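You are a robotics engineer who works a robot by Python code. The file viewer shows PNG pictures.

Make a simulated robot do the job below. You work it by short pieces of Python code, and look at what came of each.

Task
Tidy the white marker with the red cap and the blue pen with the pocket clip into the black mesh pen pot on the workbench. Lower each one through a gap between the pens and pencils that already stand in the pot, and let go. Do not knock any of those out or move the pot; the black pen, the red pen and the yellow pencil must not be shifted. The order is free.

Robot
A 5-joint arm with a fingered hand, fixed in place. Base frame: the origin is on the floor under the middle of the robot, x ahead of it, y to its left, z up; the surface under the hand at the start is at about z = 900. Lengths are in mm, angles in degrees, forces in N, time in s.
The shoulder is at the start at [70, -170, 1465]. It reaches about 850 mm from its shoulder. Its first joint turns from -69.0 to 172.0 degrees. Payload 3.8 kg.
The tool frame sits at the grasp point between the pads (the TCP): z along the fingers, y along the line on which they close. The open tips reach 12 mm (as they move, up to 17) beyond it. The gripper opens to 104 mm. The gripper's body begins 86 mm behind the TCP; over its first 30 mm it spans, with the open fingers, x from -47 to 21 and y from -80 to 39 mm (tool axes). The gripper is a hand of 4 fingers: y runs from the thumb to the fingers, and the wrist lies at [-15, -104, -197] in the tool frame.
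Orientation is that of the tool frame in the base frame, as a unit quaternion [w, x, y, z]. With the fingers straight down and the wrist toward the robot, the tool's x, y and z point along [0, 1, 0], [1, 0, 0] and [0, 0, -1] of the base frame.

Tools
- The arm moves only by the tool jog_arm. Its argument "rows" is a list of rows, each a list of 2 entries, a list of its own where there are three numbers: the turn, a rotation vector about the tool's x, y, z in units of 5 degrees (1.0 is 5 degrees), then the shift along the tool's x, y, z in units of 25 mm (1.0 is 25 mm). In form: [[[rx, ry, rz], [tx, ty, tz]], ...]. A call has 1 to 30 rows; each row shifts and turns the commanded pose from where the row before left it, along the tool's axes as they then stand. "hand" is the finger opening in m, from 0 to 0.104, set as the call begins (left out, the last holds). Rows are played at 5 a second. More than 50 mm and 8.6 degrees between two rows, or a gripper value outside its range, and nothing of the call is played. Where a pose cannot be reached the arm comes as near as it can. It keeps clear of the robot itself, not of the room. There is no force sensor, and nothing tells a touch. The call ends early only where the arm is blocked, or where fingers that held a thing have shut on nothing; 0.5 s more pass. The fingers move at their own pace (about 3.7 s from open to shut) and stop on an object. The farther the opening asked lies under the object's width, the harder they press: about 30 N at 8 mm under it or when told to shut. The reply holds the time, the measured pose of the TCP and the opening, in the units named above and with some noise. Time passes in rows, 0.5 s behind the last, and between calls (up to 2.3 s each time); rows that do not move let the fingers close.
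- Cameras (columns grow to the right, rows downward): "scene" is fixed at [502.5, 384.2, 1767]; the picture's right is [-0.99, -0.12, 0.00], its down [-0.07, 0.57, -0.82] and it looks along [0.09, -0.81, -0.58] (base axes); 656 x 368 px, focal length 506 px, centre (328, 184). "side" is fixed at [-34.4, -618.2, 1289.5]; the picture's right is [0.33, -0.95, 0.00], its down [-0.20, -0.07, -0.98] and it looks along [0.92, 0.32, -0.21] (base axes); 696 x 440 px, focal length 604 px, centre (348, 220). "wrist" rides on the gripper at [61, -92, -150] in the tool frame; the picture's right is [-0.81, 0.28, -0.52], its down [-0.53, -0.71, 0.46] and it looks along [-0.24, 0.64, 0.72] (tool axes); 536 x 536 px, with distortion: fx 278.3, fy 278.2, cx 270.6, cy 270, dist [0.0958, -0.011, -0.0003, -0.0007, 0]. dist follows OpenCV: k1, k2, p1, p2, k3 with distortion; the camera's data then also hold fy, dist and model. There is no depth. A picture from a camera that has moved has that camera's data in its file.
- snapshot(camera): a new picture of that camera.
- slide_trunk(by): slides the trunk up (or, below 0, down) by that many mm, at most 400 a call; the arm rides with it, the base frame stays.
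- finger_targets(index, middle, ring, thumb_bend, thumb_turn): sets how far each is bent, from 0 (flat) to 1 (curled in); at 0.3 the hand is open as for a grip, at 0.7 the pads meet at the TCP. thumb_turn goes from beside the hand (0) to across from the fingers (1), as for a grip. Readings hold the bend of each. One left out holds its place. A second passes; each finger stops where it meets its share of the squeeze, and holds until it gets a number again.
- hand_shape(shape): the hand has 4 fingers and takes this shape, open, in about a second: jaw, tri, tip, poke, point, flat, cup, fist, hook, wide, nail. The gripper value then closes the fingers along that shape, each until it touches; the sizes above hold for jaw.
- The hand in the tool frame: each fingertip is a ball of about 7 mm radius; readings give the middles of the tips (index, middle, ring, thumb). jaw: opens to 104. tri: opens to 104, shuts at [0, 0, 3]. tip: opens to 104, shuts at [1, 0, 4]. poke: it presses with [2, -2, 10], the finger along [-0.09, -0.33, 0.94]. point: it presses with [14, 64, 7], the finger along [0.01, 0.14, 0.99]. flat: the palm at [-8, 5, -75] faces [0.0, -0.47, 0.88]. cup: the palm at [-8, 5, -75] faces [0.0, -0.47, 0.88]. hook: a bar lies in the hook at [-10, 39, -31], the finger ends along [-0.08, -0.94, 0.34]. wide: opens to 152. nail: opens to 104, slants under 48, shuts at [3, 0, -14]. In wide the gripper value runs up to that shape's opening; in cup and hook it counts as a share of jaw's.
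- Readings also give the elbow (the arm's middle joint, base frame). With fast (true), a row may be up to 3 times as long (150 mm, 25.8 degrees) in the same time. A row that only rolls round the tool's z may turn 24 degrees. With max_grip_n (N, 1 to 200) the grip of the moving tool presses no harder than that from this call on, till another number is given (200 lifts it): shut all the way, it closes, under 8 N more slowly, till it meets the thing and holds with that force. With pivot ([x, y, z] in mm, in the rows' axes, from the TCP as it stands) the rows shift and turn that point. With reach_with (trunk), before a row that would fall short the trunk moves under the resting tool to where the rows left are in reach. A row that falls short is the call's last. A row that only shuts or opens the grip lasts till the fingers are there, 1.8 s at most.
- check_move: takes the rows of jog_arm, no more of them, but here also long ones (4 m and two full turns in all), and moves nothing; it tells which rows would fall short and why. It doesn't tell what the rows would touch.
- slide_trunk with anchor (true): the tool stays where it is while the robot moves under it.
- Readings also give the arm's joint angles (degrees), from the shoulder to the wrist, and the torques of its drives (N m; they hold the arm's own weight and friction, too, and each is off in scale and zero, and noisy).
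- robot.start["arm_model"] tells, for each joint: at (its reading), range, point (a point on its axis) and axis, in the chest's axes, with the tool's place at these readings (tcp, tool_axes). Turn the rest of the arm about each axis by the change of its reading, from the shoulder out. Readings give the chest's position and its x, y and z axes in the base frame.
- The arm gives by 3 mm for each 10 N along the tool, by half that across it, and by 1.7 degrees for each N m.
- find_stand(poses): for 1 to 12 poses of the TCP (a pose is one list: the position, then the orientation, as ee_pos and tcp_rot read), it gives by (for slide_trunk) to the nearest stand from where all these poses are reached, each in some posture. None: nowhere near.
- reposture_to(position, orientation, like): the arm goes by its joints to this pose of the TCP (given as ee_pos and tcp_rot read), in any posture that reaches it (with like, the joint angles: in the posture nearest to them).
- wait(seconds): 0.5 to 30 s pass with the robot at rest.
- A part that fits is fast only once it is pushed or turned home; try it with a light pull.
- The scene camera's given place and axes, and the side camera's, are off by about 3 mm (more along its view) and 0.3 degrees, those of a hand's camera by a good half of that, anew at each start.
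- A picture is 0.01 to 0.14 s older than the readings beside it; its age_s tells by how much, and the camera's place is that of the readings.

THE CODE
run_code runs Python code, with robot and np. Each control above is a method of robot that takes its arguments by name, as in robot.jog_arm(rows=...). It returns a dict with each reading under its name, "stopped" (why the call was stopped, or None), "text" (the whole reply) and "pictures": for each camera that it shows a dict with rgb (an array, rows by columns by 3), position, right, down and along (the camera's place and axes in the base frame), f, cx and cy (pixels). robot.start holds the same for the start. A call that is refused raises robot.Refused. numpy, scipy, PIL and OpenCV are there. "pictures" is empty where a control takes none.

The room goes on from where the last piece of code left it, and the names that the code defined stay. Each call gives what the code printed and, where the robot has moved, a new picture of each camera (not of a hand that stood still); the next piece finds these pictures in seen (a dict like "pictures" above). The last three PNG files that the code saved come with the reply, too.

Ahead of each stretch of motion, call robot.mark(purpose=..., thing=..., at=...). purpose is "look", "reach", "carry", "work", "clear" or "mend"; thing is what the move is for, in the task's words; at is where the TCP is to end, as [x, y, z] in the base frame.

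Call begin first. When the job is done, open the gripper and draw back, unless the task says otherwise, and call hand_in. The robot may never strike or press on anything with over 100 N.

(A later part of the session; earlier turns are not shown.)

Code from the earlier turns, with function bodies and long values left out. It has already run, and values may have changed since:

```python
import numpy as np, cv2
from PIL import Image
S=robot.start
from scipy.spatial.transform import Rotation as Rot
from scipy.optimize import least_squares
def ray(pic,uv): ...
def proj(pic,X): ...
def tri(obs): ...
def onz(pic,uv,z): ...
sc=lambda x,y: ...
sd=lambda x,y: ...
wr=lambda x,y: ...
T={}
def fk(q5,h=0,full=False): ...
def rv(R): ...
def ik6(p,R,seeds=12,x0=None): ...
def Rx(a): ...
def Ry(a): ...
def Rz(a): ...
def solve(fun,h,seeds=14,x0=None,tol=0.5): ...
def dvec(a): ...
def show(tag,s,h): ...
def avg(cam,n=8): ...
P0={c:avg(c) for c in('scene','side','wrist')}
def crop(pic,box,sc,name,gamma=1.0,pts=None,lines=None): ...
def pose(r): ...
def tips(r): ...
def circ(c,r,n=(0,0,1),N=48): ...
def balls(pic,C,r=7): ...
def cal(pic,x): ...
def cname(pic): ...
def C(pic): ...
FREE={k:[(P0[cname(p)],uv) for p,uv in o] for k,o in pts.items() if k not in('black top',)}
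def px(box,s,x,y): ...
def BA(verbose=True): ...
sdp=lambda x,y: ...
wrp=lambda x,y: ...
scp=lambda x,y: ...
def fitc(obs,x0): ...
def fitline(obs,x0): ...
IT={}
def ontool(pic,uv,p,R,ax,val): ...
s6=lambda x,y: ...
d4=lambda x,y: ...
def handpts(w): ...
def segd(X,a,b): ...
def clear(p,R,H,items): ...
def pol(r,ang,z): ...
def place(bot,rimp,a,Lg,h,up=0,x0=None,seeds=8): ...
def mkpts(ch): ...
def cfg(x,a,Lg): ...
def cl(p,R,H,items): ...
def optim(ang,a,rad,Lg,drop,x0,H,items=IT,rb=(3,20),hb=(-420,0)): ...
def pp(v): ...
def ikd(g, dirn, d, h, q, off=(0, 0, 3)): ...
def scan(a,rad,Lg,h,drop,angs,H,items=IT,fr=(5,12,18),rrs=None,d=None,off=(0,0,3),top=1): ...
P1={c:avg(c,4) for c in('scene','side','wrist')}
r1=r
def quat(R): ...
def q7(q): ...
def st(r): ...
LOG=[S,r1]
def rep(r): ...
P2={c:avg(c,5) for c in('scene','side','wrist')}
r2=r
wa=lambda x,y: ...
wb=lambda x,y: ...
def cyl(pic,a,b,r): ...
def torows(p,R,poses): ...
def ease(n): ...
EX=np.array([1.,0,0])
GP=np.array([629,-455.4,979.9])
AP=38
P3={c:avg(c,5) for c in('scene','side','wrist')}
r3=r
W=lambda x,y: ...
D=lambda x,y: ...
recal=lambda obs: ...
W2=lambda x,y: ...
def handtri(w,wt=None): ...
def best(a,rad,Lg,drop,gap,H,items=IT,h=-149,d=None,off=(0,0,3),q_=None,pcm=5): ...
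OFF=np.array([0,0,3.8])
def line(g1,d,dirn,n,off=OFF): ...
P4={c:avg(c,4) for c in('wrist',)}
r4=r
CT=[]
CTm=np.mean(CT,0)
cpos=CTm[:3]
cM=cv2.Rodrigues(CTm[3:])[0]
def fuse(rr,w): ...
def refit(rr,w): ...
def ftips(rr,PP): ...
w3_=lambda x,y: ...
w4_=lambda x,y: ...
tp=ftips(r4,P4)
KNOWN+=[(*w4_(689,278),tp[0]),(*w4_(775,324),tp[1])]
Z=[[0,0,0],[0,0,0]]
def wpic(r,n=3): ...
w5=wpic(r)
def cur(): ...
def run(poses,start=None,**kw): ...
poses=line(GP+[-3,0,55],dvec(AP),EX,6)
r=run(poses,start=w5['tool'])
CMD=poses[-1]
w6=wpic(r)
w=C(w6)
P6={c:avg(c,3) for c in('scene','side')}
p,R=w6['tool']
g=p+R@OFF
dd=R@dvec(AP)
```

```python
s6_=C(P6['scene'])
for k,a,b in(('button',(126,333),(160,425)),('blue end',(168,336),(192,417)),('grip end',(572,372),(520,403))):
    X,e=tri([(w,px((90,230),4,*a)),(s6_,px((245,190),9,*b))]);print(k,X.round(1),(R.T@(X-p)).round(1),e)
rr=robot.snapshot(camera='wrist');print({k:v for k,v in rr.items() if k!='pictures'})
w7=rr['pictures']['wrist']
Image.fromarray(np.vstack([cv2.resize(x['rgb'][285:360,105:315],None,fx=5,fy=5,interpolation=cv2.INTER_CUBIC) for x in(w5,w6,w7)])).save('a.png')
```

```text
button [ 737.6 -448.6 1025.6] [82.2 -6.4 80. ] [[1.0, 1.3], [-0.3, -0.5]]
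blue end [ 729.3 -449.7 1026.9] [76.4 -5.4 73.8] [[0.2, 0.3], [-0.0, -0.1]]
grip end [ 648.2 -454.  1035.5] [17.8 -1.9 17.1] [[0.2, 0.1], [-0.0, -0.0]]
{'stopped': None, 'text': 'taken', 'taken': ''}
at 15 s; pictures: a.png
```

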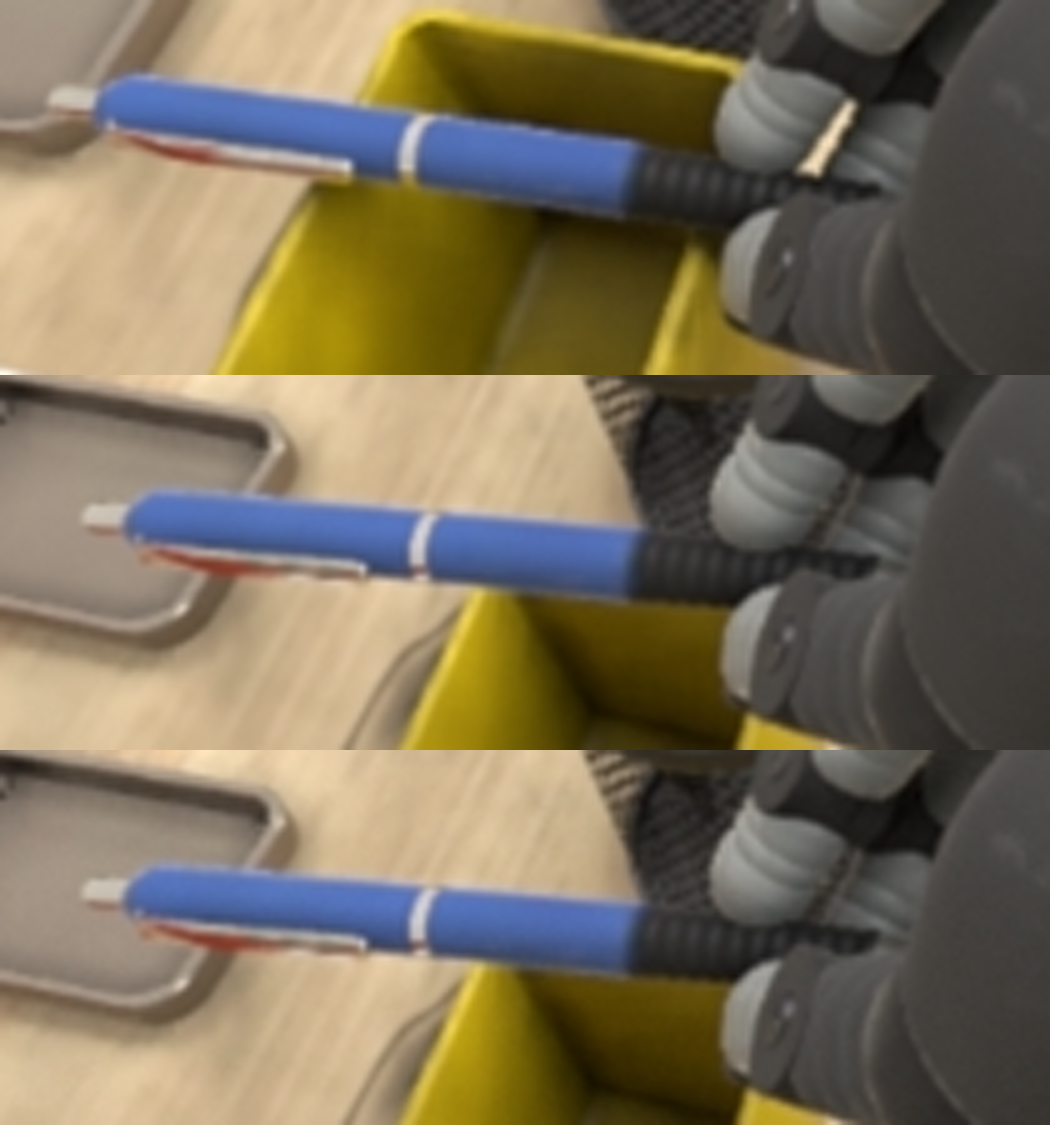

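```python
from scipy.interpolate import CubicSpline
for k in IT: IT[k]=(IT[k][0]+[.3,0.2,1],IT[k][1]+[0,.2,1],IT[k][2])
PC=np.array([672.5,-548.2,0])
def unit(v): v=np.array(v,float);return v/np.linalg.norm(v)
tail=np.array([82.8,-6,80]);dP=unit(tail-[17.8,-1.9,17.1]);offP=tail-113*dP;print(dP,offP)
for dr in(12,20,28): print(dr,best(0,4.8,113,dr,242,handtri(16),d=dP,off=offP,pcm=6))
qf,_=best(0,4.8,113,20,242,handtri(16),d=dP,off=offP,pcm=6);h=-149
pf,Rf=fk(qf,h);uf=-(Rf@dP)
qh,ok1=ikd(pol(19,238,1020),-uf,dP,h,qf,tail);q2,ok2=ikd(pol(12,238,1092),unit(-uf+[.12,.05,0]),dP,h,qf,tail)
qn=st(LOG[-1])[0]
q1,ok3=ikd(np.array([628,-485,1135.]),unit([.85,0.0,-.4]),dP,h,(qn+q2)/2,offP)
print(ok1,ok2,ok3,qn,q1.round(),q2.round(),qh.round(),qf.round())
def spline(Q,n,h):
    Q=np.array(Q);F=[fk(q,h) for q in Q]
    cost=lambda A,B:np.hypot(np.linalg.norm(A[0]-B[0])/3,np.degrees(np.linalg.norm(rv(A[1].T@B[1]))))
    t=np.r_[0,np.cumsum([cost(a,b) for a,b in zip(F[:-1],F[1:])])];cs=CubicSpline(t,Q,bc_type='natural')
    tt=np.linspace(0,t[-1],200);F=[fk(q,h) for q in cs(tt)];l=np.r_[0,np.cumsum([cost(a,b) for a,b in zip(F[:-1],F[1:])])]
    v=np.minimum(1,np.minimum(np.arange(n)+1,n-np.arange(n))/3.5);s=np.cumsum(v)/v.sum()
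    return cs(np.interp(s*l[-1],l,tt))
def report(QQ,H,tail,d,L,rad,obs):
    for q in QQ:
        p,R=fk(q,h);pen=np.c_[np.linspace(tail,tail-L*d,25),np.full(25,rad)]
        print(q.round(),p.round(),'tail',(p+R@tail).round(),'hand',cl(p,R,H,obs).min().round(),'pen',cl(p,R,pen,obs).round())
QQ=spline([qn,q1,q2,qh],26,h);report(QQ,handtri(5),tail,dP,141,5,IT)
poses=[fk(q,h) for q in QQ];print(robot.check_move(rows=torows(*CMD,poses))['text'])
```

```text
[ 0.71788284 -0.04528184  0.6946897 ] [ 1.67923905 -0.883152    1.50006363]
12 (array([ 36.20577314,  36.17241074,  67.06848207, -54.24530017,  -6.20727983]), '  9.2 (r5,238°)(r31,221°) [ 9.  9. 23. 11.]')
20 (array([ 34.1468721 ,  37.10625976,  70.46114937, -54.00708814,  -5.60578223]), ' 12.9 (r6,249°)(r31,218°) [15. 15. 30. 13.]')
28 (array([ 34.66191221,  37.44467695,  71.26320851, -55.76801046,  -5.38452695]), ' 14.4 (r6,249°)(r31,218°) [21. 17. 35. 14.]')
True True True [ 28.3  32.7  91.  -85.1  98. ] [  60.   32.   64. -110.   84.] [ 51.  40.  77. -77.  -4.] [ 44.  39.  74. -69.  -9.] [ 34.  37.  70. -54.  -6.]
[ 30.  33.  90. -86.  98.] [ 625. -460. 1041.] tail [ 739. -455. 1027.] hand 27.0 pen [ 49. 114.  81.  80.]
[ 33.  32.  87. -89.  97.] [ 628. -467. 1048.] tail [ 742. -466. 1030.] hand 20.0 pen [ 40. 105.  71.  72.]
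[ 38.  32.  82. -93.  96.] [ 631. -476. 1059.] tail [ 743. -479. 1036.] hand 11.0 pen [29. 94. 59. 64.]
[ 44.  32.  77. -98.  94.] [ 632. -483. 1076.] tail [ 743. -489. 1045.] hand 8.0 pen [20. 87. 50. 62.]
[  50.   32.   72. -103.   91.] [ 631. -486. 1094.] tail [ 740. -493. 1056.] hand 16.0 pen [20. 85. 50. 67.]
[  56.   32.   67. -107.   88.] [ 629. -486. 1114.] tail [ 736. -491. 1070.] hand 33.0 pen [31. 87. 57. 78.]
[  60.   32.   64. -110.   84.] [ 626. -486. 1135.] tail [ 730. -485. 1086.] hand 52.0 pen [45. 94. 69. 91.]
[  64.   33.   61. -111.   78.] [ 623. -487. 1155.] tail [ 725. -479. 1103.] hand 71.0 pen [ 59. 103.  83. 104.]
[  66.   33.   61. -112.   72.] [ 620. -490. 1171.] tail [ 720. -474. 1118.] hand 87.0 pen [ 71. 112.  96. 116.]
[  67.   34.   61. -111.   65.] [ 618. -496. 1184.] tail [ 715. -471. 1129.] hand 99.0 pen [ 79. 118. 105. 123.]
[  68.   35.   61. -110.   58.] [ 616. -504. 1194.] tail [ 710. -471. 1137.] hand 109.0 pen [ 84. 121. 111. 128.]
[  67.   35.   63. -108.   51.] [ 615. -513. 1202.] tail [ 705. -474. 1141.] hand 117.0 pen [ 85. 122. 113. 129.]
[  67.   36.   64. -105.   44.] [ 614. -521. 1207.] tail [ 700. -478. 1144.] hand 123.0 pen [ 84. 119. 113. 127.]
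[  66.   37.   66. -103.   38.] [ 614. -530. 1212.] tail [ 694. -484. 1144.] hand 129.0 pen [ 79. 114. 110. 122.]
[  64.   37.   68. -100.   32.] [ 614. -539. 1215.] tail [ 689. -492. 1142.] hand 134.0 pen [ 73. 107. 106. 116.]
[ 63.  38.  70. -97.  26.] [ 614. -548. 1218.] tail [ 684. -501. 1140.] hand 137.0 pen [ 67.  99. 101. 108.]
[ 61.  39.  71. -94.  20.] [ 615. -556. 1220.] tail [ 679. -510. 1136.] hand 140.0 pen [61. 90. 95. 99.]
[ 59.  39.  73. -91.  14.] [ 617. -563. 1221.] tail [ 675. -521. 1131.] hand 142.0 pen [55. 79. 89. 89.]
[ 57.  40.  75. -87.   9.] [ 619. -569. 1220.] tail [ 672. -532. 1124.] hand 143.0 pen [51. 68. 82. 80.]
[ 55.  40.  76. -84.   3.] [ 622. -574. 1216.] tail [ 669. -543. 1116.] hand 142.0 pen [48. 56. 74. 69.]
[ 52.  40.  77. -80.  -1.] [ 625. -578. 1208.] tail [ 667. -554. 1103.] hand 132.0 pen [45. 43. 65. 57.]
[ 50.  40.  77. -76.  -5.] [ 630. -580. 1192.] tail [ 666. -561. 1084.] hand 115.0 pen [44. 31. 52. 41.]
[ 47.  40.  76. -73.  -7.] [ 633. -581. 1171.] tail [ 665. -564. 1061.] hand 94.0 pen [43. 27. 41. 25.]
[ 46.  39.  75. -71.  -8.] [ 636. -581. 1151.] tail [ 664. -564. 1041.] hand 76.0 pen [41. 25. 38. 19.]
[ 45.  39.  74. -69.  -9.] [ 636. -581. 1138.] tail [ 663. -564. 1027.] hand 65.0 pen [39. 24. 38. 17.]
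[ 44.  39.  74. -69.  -9.] [ 637. -581. 1131.] tail [ 662. -564. 1020.] hand 60.0 pen [38. 24. 37. 16.]
every row is in reach
fingertips at the last pose, as now bent (base frame): [[649.0, -579.0, 1125.0], [643.0, -591.0, 1135.0], [623.0, -560.0, 1197.0], [630.0, -581.0, 1127.0]]
at 15 s; pictures: scene, wrist, side
```

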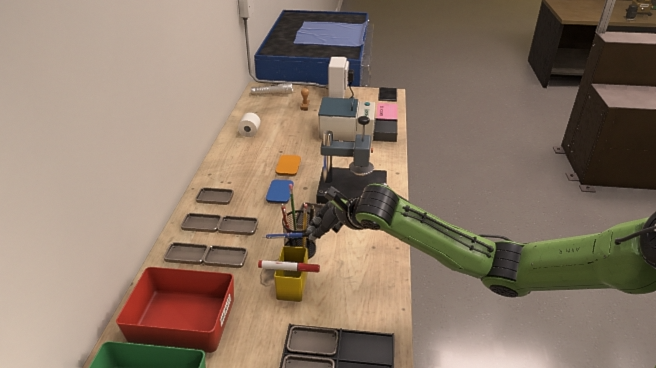

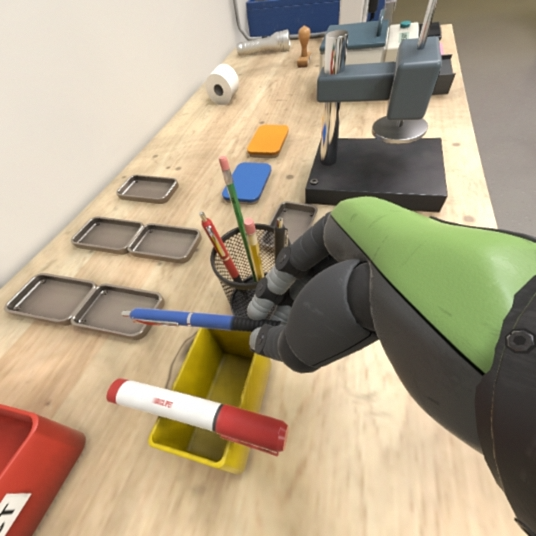

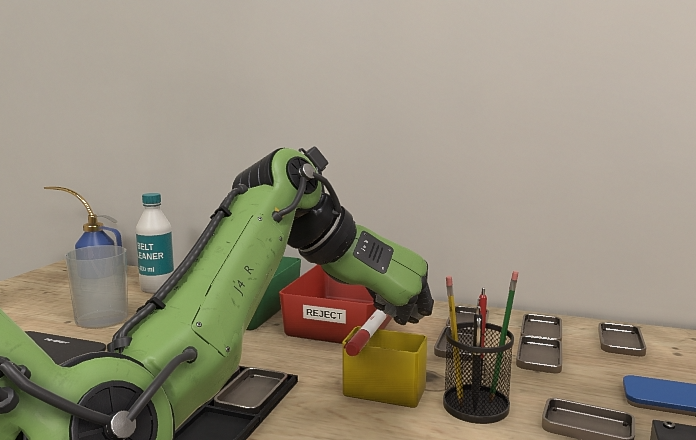

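```python
def ikpos(g,q,h,off):
    q=np.array(q,float);f=lambda x:(lambda p,R:p+R@off-g)(*fk(np.r_[x,q[3:]],h))
    return np.r_[least_squares(f,q[:3]).x,q[3:]]
q1=ikpos(np.array([618,-466,1120.]),[40,34,85,-92,76],h,offP)
q2,_=ikd(pol(8,238,1092),unit(-uf+[.1,.04,0]),dP,h,qf,tail)
qh,_=ikd(pol(17,242,1040),-uf,dP,h,qf,tail)
QQ=spline([qn,q1,q2,qh],24,h);report(QQ,handtri(5),tail,dP,141,5,IT)
poses=[fk(q,h) for q in QQ];t=robot.check_move(rows=torows(*CMD,poses))['text'];print(t)
pen=np.c_[np.linspace(tail,tail-141*dP,25),np.full(25,5)]
m=min(min(cl(*P_,handtri(5),IT).min(),cl(*P_,pen,IT).min()) for P_ in poses);print(m)
if m>18 and t.startswith('every row'):
    r=run(poses,start=CMD);CMD=poses[-1]
    w8=wpic(r);r8=r;w=C(w8);P8={c:avg(c,3) for c in('scene','side')};p,R=w8['tool']
    for pic,box,s,n in((w,(40,230,350,460),4,'a.png'),(C(P8['scene']),(255,130,355,260),8,'b.png'),(C(P8['side']),(430,190,570,370),6,'c.png')):
        crop(pic,box,s,n,0.6,lines=cyl(pic,p+R@tail,p+R@(tail-141*dP),4.7)+[circ([*PC[:2],996],40)])
```

```text
[ 29.  33.  91. -86.  97.] [ 623. -456. 1043.] tail [ 738. -448. 1030.] hand 30.0 pen [ 53. 119.  86.  84.]
[ 29.  33.  92. -87.  95.] [ 623. -457. 1053.] tail [ 736. -447. 1039.] hand 29.0 pen [ 51. 121.  87.  84.]
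[ 30.  34.  94. -88.  91.] [ 621. -458. 1068.] tail [ 734. -445. 1051.] hand 30.0 pen [ 49. 123.  89.  86.]
[ 31.  35.  95. -90.  87.] [ 619. -460. 1085.] tail [ 732. -443. 1065.] hand 36.0 pen [ 48. 125.  93.  90.]
[ 33.  35.  96. -91.  83.] [ 618. -463. 1101.] tail [ 729. -442. 1077.] hand 45.0 pen [ 50. 127.  98.  95.]
[ 34.  36.  96. -92.  78.] [ 616. -466. 1116.] tail [ 725. -442. 1087.] hand 51.0 pen [ 55. 127. 102. 101.]
[ 36.  37.  96. -92.  72.] [ 616. -470. 1130.] tail [ 722. -443. 1096.] hand 59.0 pen [ 60. 128. 106. 107.]
[ 37.  37.  96. -93.  67.] [ 615. -476. 1143.] tail [ 719. -445. 1104.] hand 68.0 pen [ 65. 128. 109. 112.]
[ 39.  38.  96. -92.  61.] [ 616. -482. 1155.] tail [ 716. -448. 1110.] hand 77.0 pen [ 69. 128. 110. 116.]
[ 41.  38.  95. -92.  55.] [ 616. -488. 1166.] tail [ 713. -453. 1115.] hand 87.0 pen [ 72. 126. 109. 118.]
[ 42.  38.  94. -92.  49.] [ 616. -496. 1177.] tail [ 709. -459. 1119.] hand 95.0 pen [ 73. 123. 107. 119.]
[ 44.  39.  92. -91.  42.] [ 617. -504. 1187.] tail [ 704. -466. 1122.] hand 102.0 pen [ 73. 119. 104. 118.]
[ 45.  39.  91. -90.  36.] [ 617. -512. 1196.] tail [ 700. -474. 1125.] hand 110.0 pen [ 71. 113. 100. 115.]
[ 47.  39.  90. -89.  30.] [ 618. -521. 1204.] tail [ 695. -484. 1126.] hand 117.0 pen [ 67. 105.  96. 110.]
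[ 48.  40.  88. -88.  23.] [ 619. -530. 1210.] tail [ 690. -494. 1127.] hand 124.0 pen [ 61.  96.  92. 103.]
[ 50.  40.  86. -86.  17.] [ 621. -540. 1215.] tail [ 685. -506. 1126.] hand 130.0 pen [55. 87. 87. 95.]
[ 51.  40.  84. -84.  11.] [ 622. -550. 1219.] tail [ 680. -519. 1124.] hand 135.0 pen [50. 76. 81. 86.]
[ 51.  40.  82. -82.   4.] [ 625. -560. 1218.] tail [ 675. -532. 1118.] hand 137.0 pen [47. 63. 75. 76.]
[ 51.  40.  80. -80.  -1.] [ 628. -569. 1213.] tail [ 671. -545. 1108.] hand 135.0 pen [44. 50. 67. 64.]
[ 51.  40.  78. -77.  -6.] [ 632. -575. 1201.] tail [ 668. -554. 1093.] hand 123.0 pen [42. 37. 56. 49.]
[ 50.  39.  76. -74.  -8.] [ 635. -578. 1184.] tail [ 667. -560. 1074.] hand 105.0 pen [42. 29. 45. 34.]
[ 48.  39.  75. -73.  -9.] [ 637. -579. 1168.] tail [ 666. -562. 1057.] hand 90.0 pen [41. 26. 39. 23.]
[ 47.  39.  74. -71. -10.] [ 638. -579. 1157.] tail [ 665. -563. 1046.] hand 80.0 pen [41. 25. 37. 20.]
[ 47.  39.  74. -71. -10.] [ 639. -580. 1151.] tail [ 665. -563. 1040.] hand 75.0 pen [40. 25. 37. 19.]
every row is in reach
fingertips at the last pose, as now bent (base frame): [[651.0, -578.0, 1145.0], [645.0, -590.0, 1155.0], [625.0, -559.0, 1217.0], [632.0, -580.0, 1147.0]]
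18.513697150661446
max step mm 17.6 deg 5.8
time_s: 19.8
ee_pos: [639.7, -580.0, 1151.9]
tcp_rot: [0.275, 0.768, 0.555, -0.165]
finger_gap: 3.5
shape: tri
bend: [0.68, 0.7, 1.0, 0.69, 1.0]
fingertips: [[9.5, 9.4, 4.6], [-9.3, 8.0, 4.5], [-24.8, -4.7, -66.4], [1.7, -8.0, 1.6]]
joint angles: [47.0, 38.5, 0.0, 73.8, 0.0, -70.5, -10.5]
joint torques: [14.78, 6.21, 0.86, 5.32, 0.07, 0.89, 0.02]
elbow: [281.8, -381.6, 1154.5]
joints allow a turn about the tool's z of: [0.0, 0.0]
trunk travel left (down, up): [-768.0, 172.0]
chest position: [0.2, 0.2, 1315.7]
chest axes: [[1.0, 0.0, 0.0], [0.0, 1.0, 0.0003], [0.0, -0.0003, 1.0]]
stopped None | meas-model [-0.4 -0.6 -0.1] [-0.1   0.11 -0.11]
err [ 1.  -0.1  0.7] [-0.14 -0.14  0.11]
at 20 s; pictures: scene, wrist, side, a.png, b.png, c.png
```

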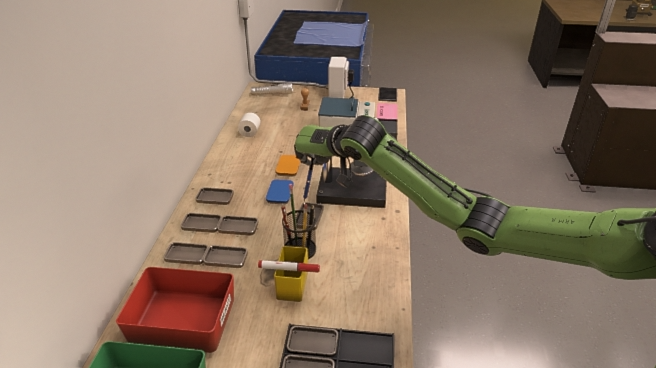

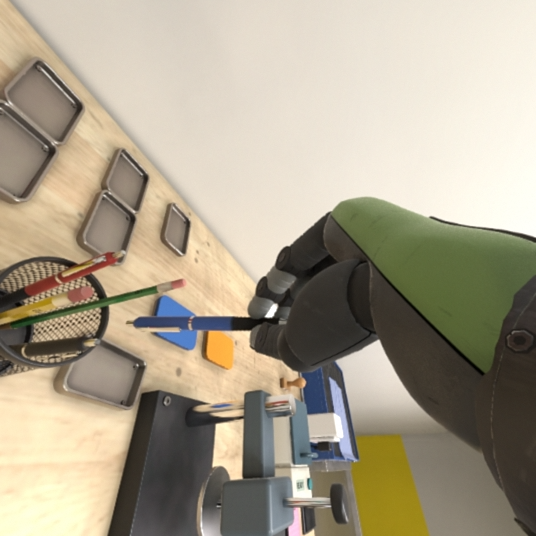

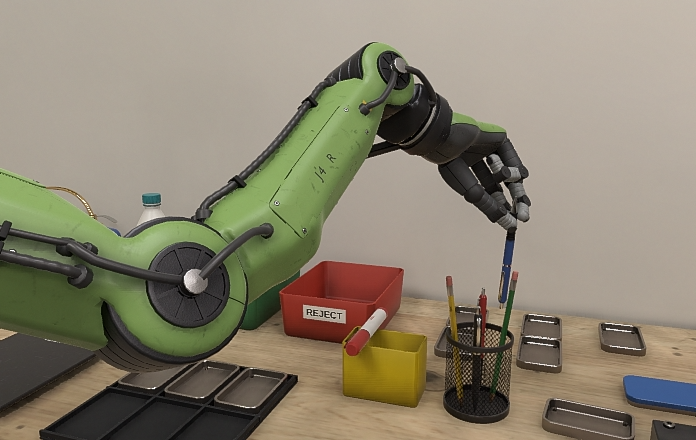

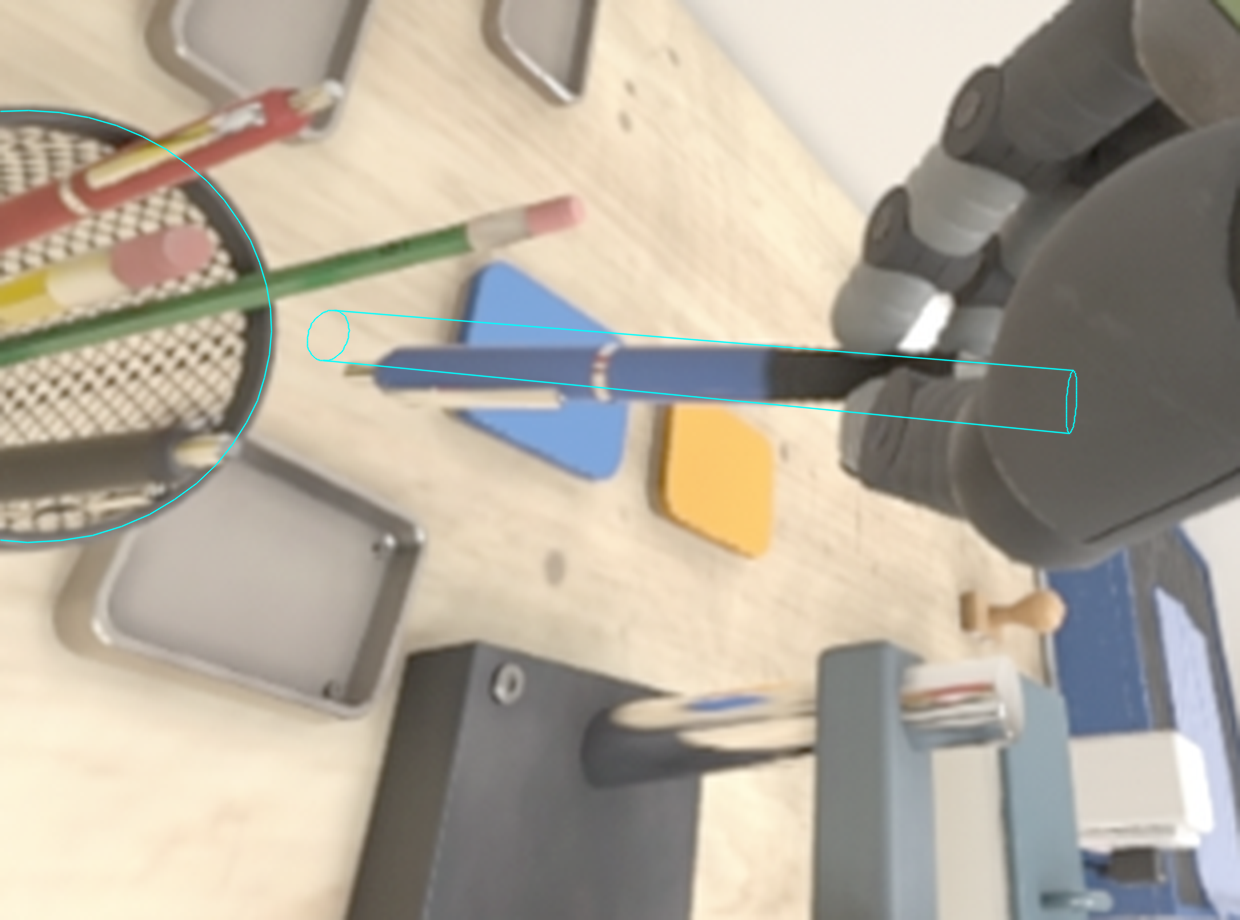

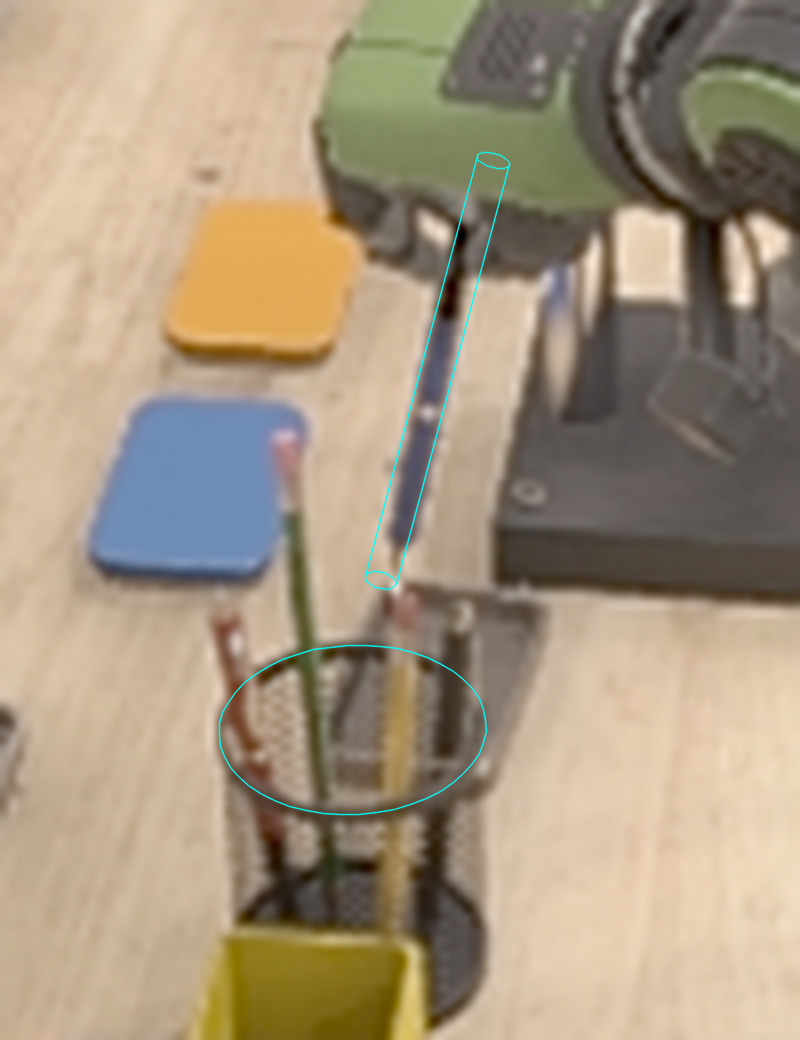

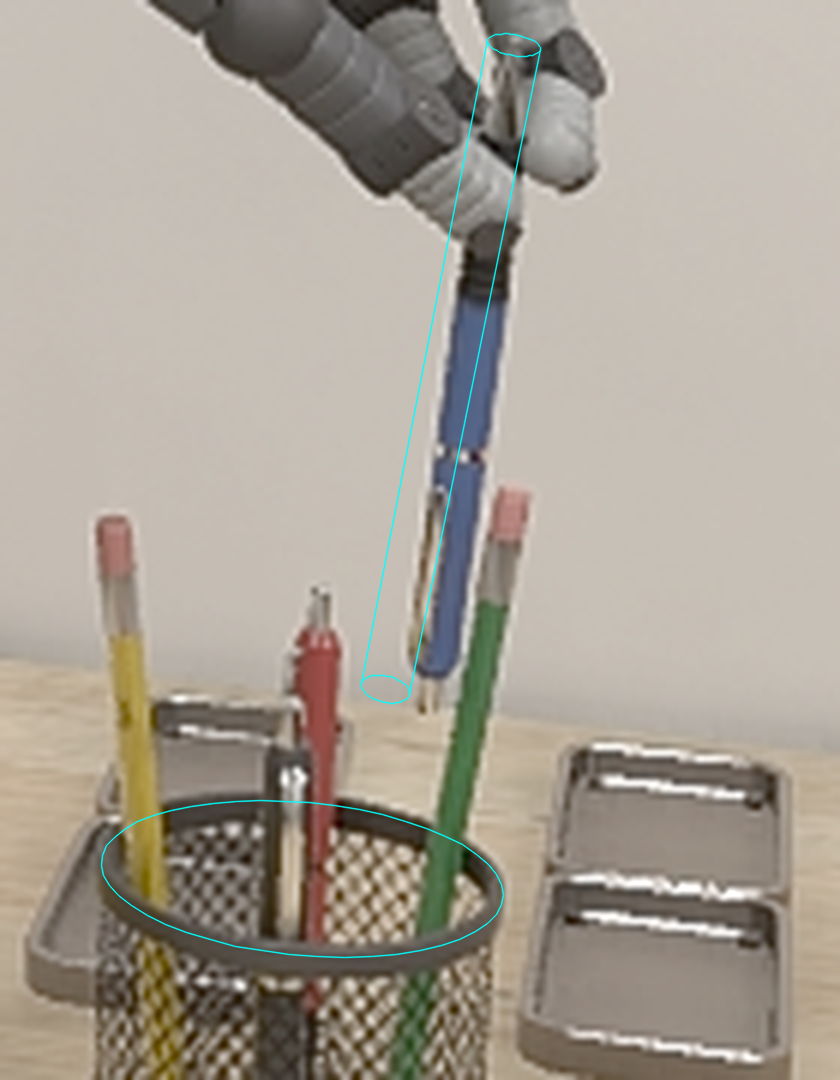

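```python
W8=lambda x,y:(w8,px((40,230),4,x,y));D8=lambda x,y:(P8['side'],px((430,190),6,x,y));S8=lambda x,y:(P8['scene'],px((255,130),8,x,y))
for k,u in(('green top',(577,210)),('red top',(335,93)),('black top',(225,447)),('yellow top',(190,250))):
    print(k,(proj(C(w8),T[k])[0]-W8(*u)[1]).round(1));FREE[k].append(W8(*u))
FREE['h button']=[W8(345,371),D8(427,712)];FREE['h blue end']=[W8(381,371),D8(432,672),S8(402,542)];FREE['h ring']=[W8(607,372),D8(463,453),S8(428,410)];FREE['h grip']=[W8(773,374),D8(483,294),S8(447,312)]
BA(False);p,R=w8['tool']
for k in('h button','h blue end','h ring','h grip'): print(k,T[k].round(1),(R.T@(T[k]-p)).round(1),[(proj(C(a),T[k])[0]-uv).round(1).tolist() for a,uv in FREE[k]])
for k in IT: print(k,T[k+' top'].round(1),IT[k][1].round(1))
print('tool vs cmd',(p-CMD[0]).round(1))
tail=R.T@(T['h button']-p);dP=unit(tail-R.T@(T['h grip']-p));offP=tail-113*dP;print(tail,dP,offP)
for dr in(12,20,28): print(dr,best(0,4.8,113,dr,242,handtri(15),d=dP,off=offP,pcm=6))
H=handtri(3);X=p+H[:,:3]@R.T;d8=C(P8['side'])
crop(d8,(420,110,550,250),7,'c.png',0.6,lines=[circ(c,rr,c-d8['position']) for c,rr in zip(X[:72:2],H[:72:2,3])])
```

```text
green top [ 0.2 -0.2]
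red top [-0.  -0.5]
black top [ 1.4 -0.5]
yellow top [ 0.2 -1. ]
scene [ 1.03 -1.62  5.41  0.2   0.39  0.04]
side [ 3.55 -0.74 -0.14  0.03 -0.01  0.17]
wrist [-0.94 -0.46  1.24 -0.17  0.11  0.13]
[('side', [0.3, 0.2]), ('side', [0.2, -0.2]), ('side', [0.7, -0.3]), ('side', [-0.2, 0.3]), ('scene', [-0.2, -0.4]), ('scene', [-0.2, -0.1]), ('scene', [-0.3, 0.1]), ('scene', [-0.2, -0.0]), ('scene', [-0.3, -0.3]), ('wrist', [0.2, 0.6]), ('wrist', [0.6, 0.1]), ('wrist', [-1.1, 0.9]), ('wrist', [-0.2, -0.2])]
h button [ 662.1 -572.2 1037.3] [77.  -7.8 87.3] [[0.0, -0.0], [-0.0, 0.0]]
h blue end [ 660.3 -572.7 1046.1] [71.2 -7.2 80.4] [[0.3, 0.1], [-0.3, 0.2], [-0.2, 0.6]]
h ring [ 651.9 -577.1 1093.6] [38.5 -2.8 44.9] [[-0.1, 0.0], [0.0, -0.0], [-0.1, -0.1]]
h grip [ 645.8 -579.4 1126. ] [16.6 -0.2 20.2] [[0.1, -0.0], [-0.1, 0.2], [0.1, 0.1]]
yellow [ 648.3 -511.7 1074.9] [ 649.6 -511.9 1073. ]
green [ 695.5 -584.7 1074.4] [ 695.7 -584.5 1073. ]
red [ 708.8 -546.1 1045. ] [ 709.4 -546.6 1042. ]
black [ 637.7 -547.4 1046.3] [ 638.7 -549.  1042. ]
tool vs cmd [ 0.6 -0.4  0.2]
[76.97503712 -7.77053216 87.26692971] [ 0.66650361 -0.08402677  0.74075127] [1.66012919 1.72449306 3.56203655]
12 (array([ 34.15782287,  36.95238794,  69.91022684, -54.73065605,   0.17528439]), ' 11.4 (r6,249°)(r31,218°) [13. 15. 29. 11.]')
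20 (array([ 34.84985383,  37.25030056,  70.52458576, -56.61837607,   0.38672414]), ' 12.5 (r6,249°)(r31,218°) [20. 17. 34. 13.]')
28 (array([ 35.86511868,  37.47492434,  70.74953399, -58.58965282,   0.48842857]), ' 13.9 (r6,250°)(r31,219°) [27. 19. 39. 14.]')
at 20 s; pictures: c.png
```

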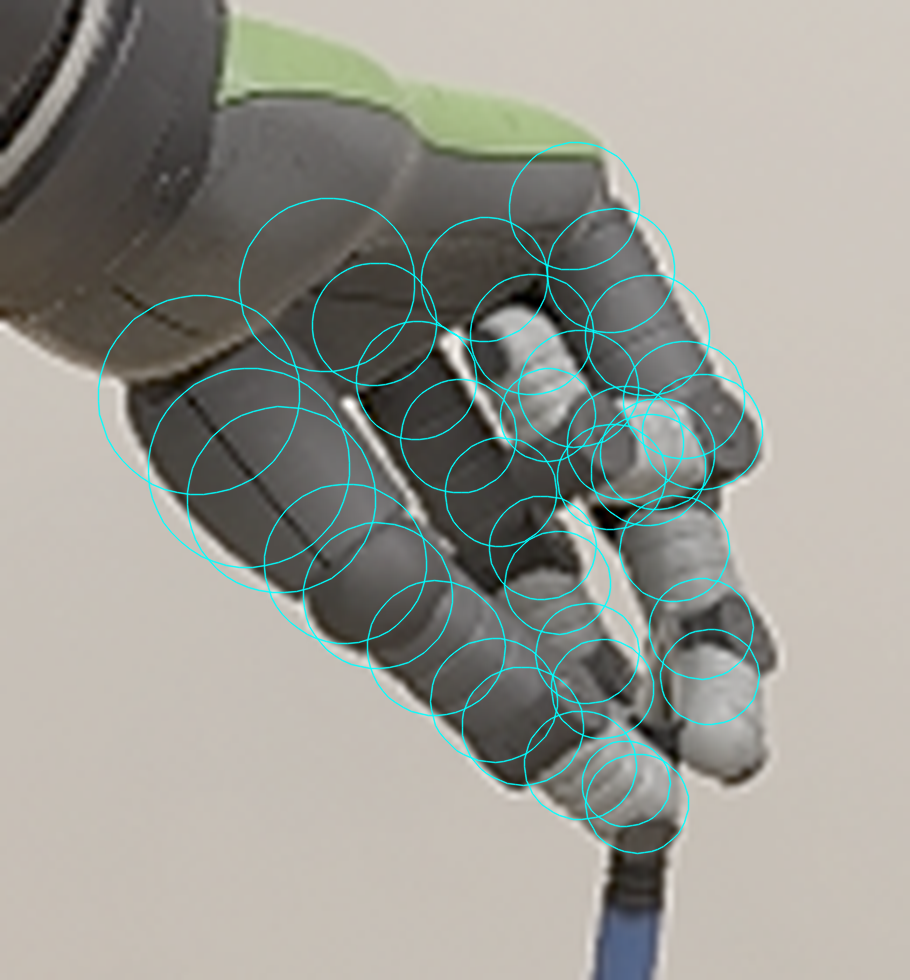

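```python
IT['black']=(IT['black'][0],np.array([638.2,-548.3,1042]),5.5);IT['yellow']=(IT['yellow'][0],np.array([649,-511.9,1073]),4)
def target(f,r_,drop,d,tail,q):
    u=unit(r_-f);q,ok=ikd(f+u*drop,-u,d,h,q,tail);assert ok;return q,u
for fa,ra in((230,220),(226,224),(228,228)):
  for fr in(6,9):
    for dr in(10,18):
        q,u=target(pol(fr,fa,905),pol(30.5,ra,997),dr,dP,tail,qf);pen=np.c_[np.linspace(tail,tail-135*dP,25),np.full(25,5)]
        print(fr,fa,ra,dr,cl(*fk(q,h),handtri(15),IT).round(1),cl(*fk(q,h),pen,IT).round(1))
fP,rP=pol(7,226,905),pol(30.5,223,997)
qf,uf=target(fP,rP,28,dP,tail,qf)
t0=CMD[0]+CMD[1]@tail;u0=-(CMD[1]@dP);t1=fP+uf*28
q=st(LOG[-1])[0];QQ=[]
for s in ease(14):
    u=unit(u0+(uf-u0)*s);z=t0[2]+(t1[2]-t0[2])*s;s2=1-(1-s)**1.5
    q,ok=ikd(np.r_[t0[:2]+(t1-t0)[:2]*s2,z],-u,dP,h,q,tail);assert ok;QQ.append(q)
    p,R=fk(q,h);b=p+R@tail;print(pp(b),round(z),pp(b+u*(997-z)/u[2]))
report(QQ,handtri(5),tail,dP,141,5,IT)
poses=[fk(q,h) for q in QQ]
```

```text
6 230 220 10 [13.5 11.1 26.1 10. ] [16.7 13.3 18.8  5.2]
6 230 220 18 [21.4 12.5 31.2 11.1] [18.5 14.9 21.6  5.2]
9 230 220 10 [12.2 11.8 25.3  9.8] [18.3 13.8 21.   4.8]
9 230 220 18 [20.1 13.1 30.2 10.7] [20.  15.6 23.6  4.9]
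6 226 224 10 [15.9  6.6 24.2  8.9] [16.6 13.4 18.9  5.3]
6 226 224 18 [23.8  8.  29.5 10. ] [18.6 14.9 21.6  5.3]
9 226 224 10 [14.7  6.9 23.1  8.7] [18.1 14.2 21.2  4.5]
9 226 224 18 [22.6  8.1 28.2  9.5] [20.  15.7 23.7  4.8]
6 228 228 10 [17.8  2.9 22.8  7.3] [17.  13.  18.7  5.7]
6 228 228 18 [25.1  4.4 28.2  9.1] [19.  14.3 21.3  5.8]
9 228 228 10 [16.6  3.  21.6  7.2] [18.5 13.7 21.   5. ]
9 228 228 18 [24.4  4.2 26.8  8.7] [20.5 15.1 23.4  5.4]
(r26,244°) 1036 (r20,258°)
(r25,244°) 1031 (r20,256°)
(r24,242°) 1025 (r19,252°)
(r22,241°) 1016 (r19,247°)
(r21,239°) 1006 (r19,242°)
(r19,237°) 996 (r20,236°)
(r18,234°) 985 (r21,232°)
(r17,232°) 973 (r22,228°)
(r16,229°) 963 (r24,225°)
(r15,227°) 953 (r26,224°)
(r14,226°) 945 (r27,223°)
(r14,225°) 938 (r29,223°)
(r14,224°) 934 (r30,223°)
(r14,224°) 932 (r30,223°)
[ 47.  39.  74. -71. -10.] [ 639. -579. 1150.] tail [ 661. -571. 1036.] hand 74.0 pen [47. 24. 43. 22.]
[ 46.  38.  74. -70. -10.] [ 639. -579. 1145.] tail [ 661. -570. 1031.] hand 70.0 pen [45. 24. 42. 21.]
[ 46.  38.  74. -70.  -9.] [ 639. -578. 1139.] tail [ 661. -569. 1025.] hand 65.0 pen [43. 24. 41. 19.]
[ 45.  38.  73. -69.  -8.] [ 639. -578. 1130.] tail [ 662. -568. 1016.] hand 58.0 pen [41. 23. 39. 18.]
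[ 44.  38.  73. -68.  -8.] [ 639. -577. 1120.] tail [ 662. -566. 1006.] hand 51.0 pen [38. 23. 37. 16.]
[ 43.  38.  72. -68.  -7.] [ 639. -576. 1110.] tail [ 662. -564.  996.] hand 45.0 pen [35. 22. 35. 14.]
[ 43.  38.  72. -66.  -6.] [ 639. -576. 1098.] tail [ 662. -563.  985.] hand 38.0 pen [32. 21. 33. 12.]
[ 42.  37.  71. -65.  -5.] [ 639. -575. 1087.] tail [ 662. -561.  973.] hand 32.0 pen [30. 20. 32. 11.]
[ 41.  37.  70. -64.  -4.] [ 639. -575. 1076.] tail [ 662. -560.  963.] hand 26.0 pen [27. 20. 30.  9.]
[ 41.  37.  69. -63.  -3.] [ 639. -575. 1066.] tail [ 662. -559.  953.] hand 20.0 pen [25. 19. 28.  8.]
[ 40.  37.  68. -62.  -3.] [ 639. -575. 1058.] tail [ 662. -558.  945.] hand 15.0 pen [23. 18. 27.  7.]
[ 40.  37.  68. -61.  -2.] [ 639. -575. 1051.] tail [ 662. -558.  938.] hand 13.0 pen [22. 18. 26.  6.]
[ 40.  37.  67. -61.  -2.] [ 639. -575. 1047.] tail [ 662. -558.  934.] hand 11.0 pen [22. 17. 26.  5.]
[ 40.  37.  67. -61.  -2.] [ 639. -576. 1045.] tail [ 662. -558.  932.] hand 11.0 pen [21. 17. 26.  5.]
at 20 s; pictures: none, as the robot has not moved
```

```python
def lower(f,r_,drop,d,tail,n):
    uf=unit(r_-f);t0=CMD[0]+CMD[1]@tail;u0=-(CMD[1]@d);t1=f+uf*drop;q=st(LOG[-1])[0];QQ=[]
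    for s in ease(n):
        u=unit(u0+(uf-u0)*s);z=t0[2]+(t1[2]-t0[2])*s;s2=1-(1-s)**1.5
        q,ok=ikd(np.r_[t0[:2]+(t1-t0)[:2]*s2,z],-u,d,h,q,tail);assert ok;QQ.append(q)
    return QQ
def views(r,tail,d,L,rad):
    w_=wpic(r);PP={c:avg(c,3) for c in('scene','side')};PP['wrist']=w_;p,R=w_['tool']
    for pic,box,s,n in((C(w_),(60,210,370,440),4,'a.png'),(C(PP['scene']),(255,160,355,270),8,'b.png'),(C(PP['side']),(420,250,560,430),6,'c.png')):
        crop(pic,box,s,n,0.6,lines=cyl(pic,p+R@tail,p+R@(tail-L*d),rad) if L else None)
    return PP
fP,rP=pol(6,248,905),pol(30.5,223,997)
QQ=lower(fP,rP,28,dP,tail,14);report(QQ[-3:],handtri(5),tail,dP,141,5,IT)
poses=[fk(q,h) for q in QQ];r=run(poses,start=CMD);CMD=poses[-1]
P9=views(r,tail,dP,141,4.7)
```

```text
[ 38.  37.  69. -60.  -1.] [ 638. -575. 1050.] tail [ 664. -558.  938.] hand 13.0 pen [23. 16. 25.  8.]
[ 38.  37.  69. -60.  -0.] [ 638. -575. 1046.] tail [ 664. -558.  934.] hand 12.0 pen [22. 16. 24.  7.]
[ 38.  37.  69. -60.  -0.] [ 638. -575. 1044.] tail [ 664. -558.  932.] hand 11.0 pen [22. 15. 24.  7.]
max step mm 11.4 deg 0.6
time_s: 22.9
ee_pos: [640.4, -575.2, 1043.9]
tcp_rot: [0.246, 0.788, 0.549, -0.133]
finger_gap: 3.7
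shape: tri
bend: [0.68, 0.7, 1.0, 0.68, 1.0]
fingertips: [[8.1, 9.3, 3.9], [-9.3, 8.0, 4.5], [-24.8, -4.7, -66.4], [0.2, -8.0, 2.3]]
joint angles: [38.2, 36.9, 0.0, 68.2, 0.0, -59.5, -0.6]
joint torques: [14.38, 7.28, 1.17, 5.16, 0.06, 0.78, -0.04]
elbow: [263.3, -375.6, 1121.3]
joints allow a turn about the tool's z of: [0.0, 0.0]
trunk travel left (down, up): [-768.0, 172.0]
chest position: [0.4, 0.3, 1315.7]
chest axes: [[1.0, 0.0001, -0.0002], [-0.0001, 1.0, 0.0002], [0.0002, -0.0002, 1.0]]
stopped None | meas-model [ 1.   0.1 -1.4] [0.03 0.06 0.09]
err [ 1.7 -0.   0.2] [0.01 0.07 0.14]
at 23 s; pictures: scene, wrist, side, a.png, b.png, c.png
```

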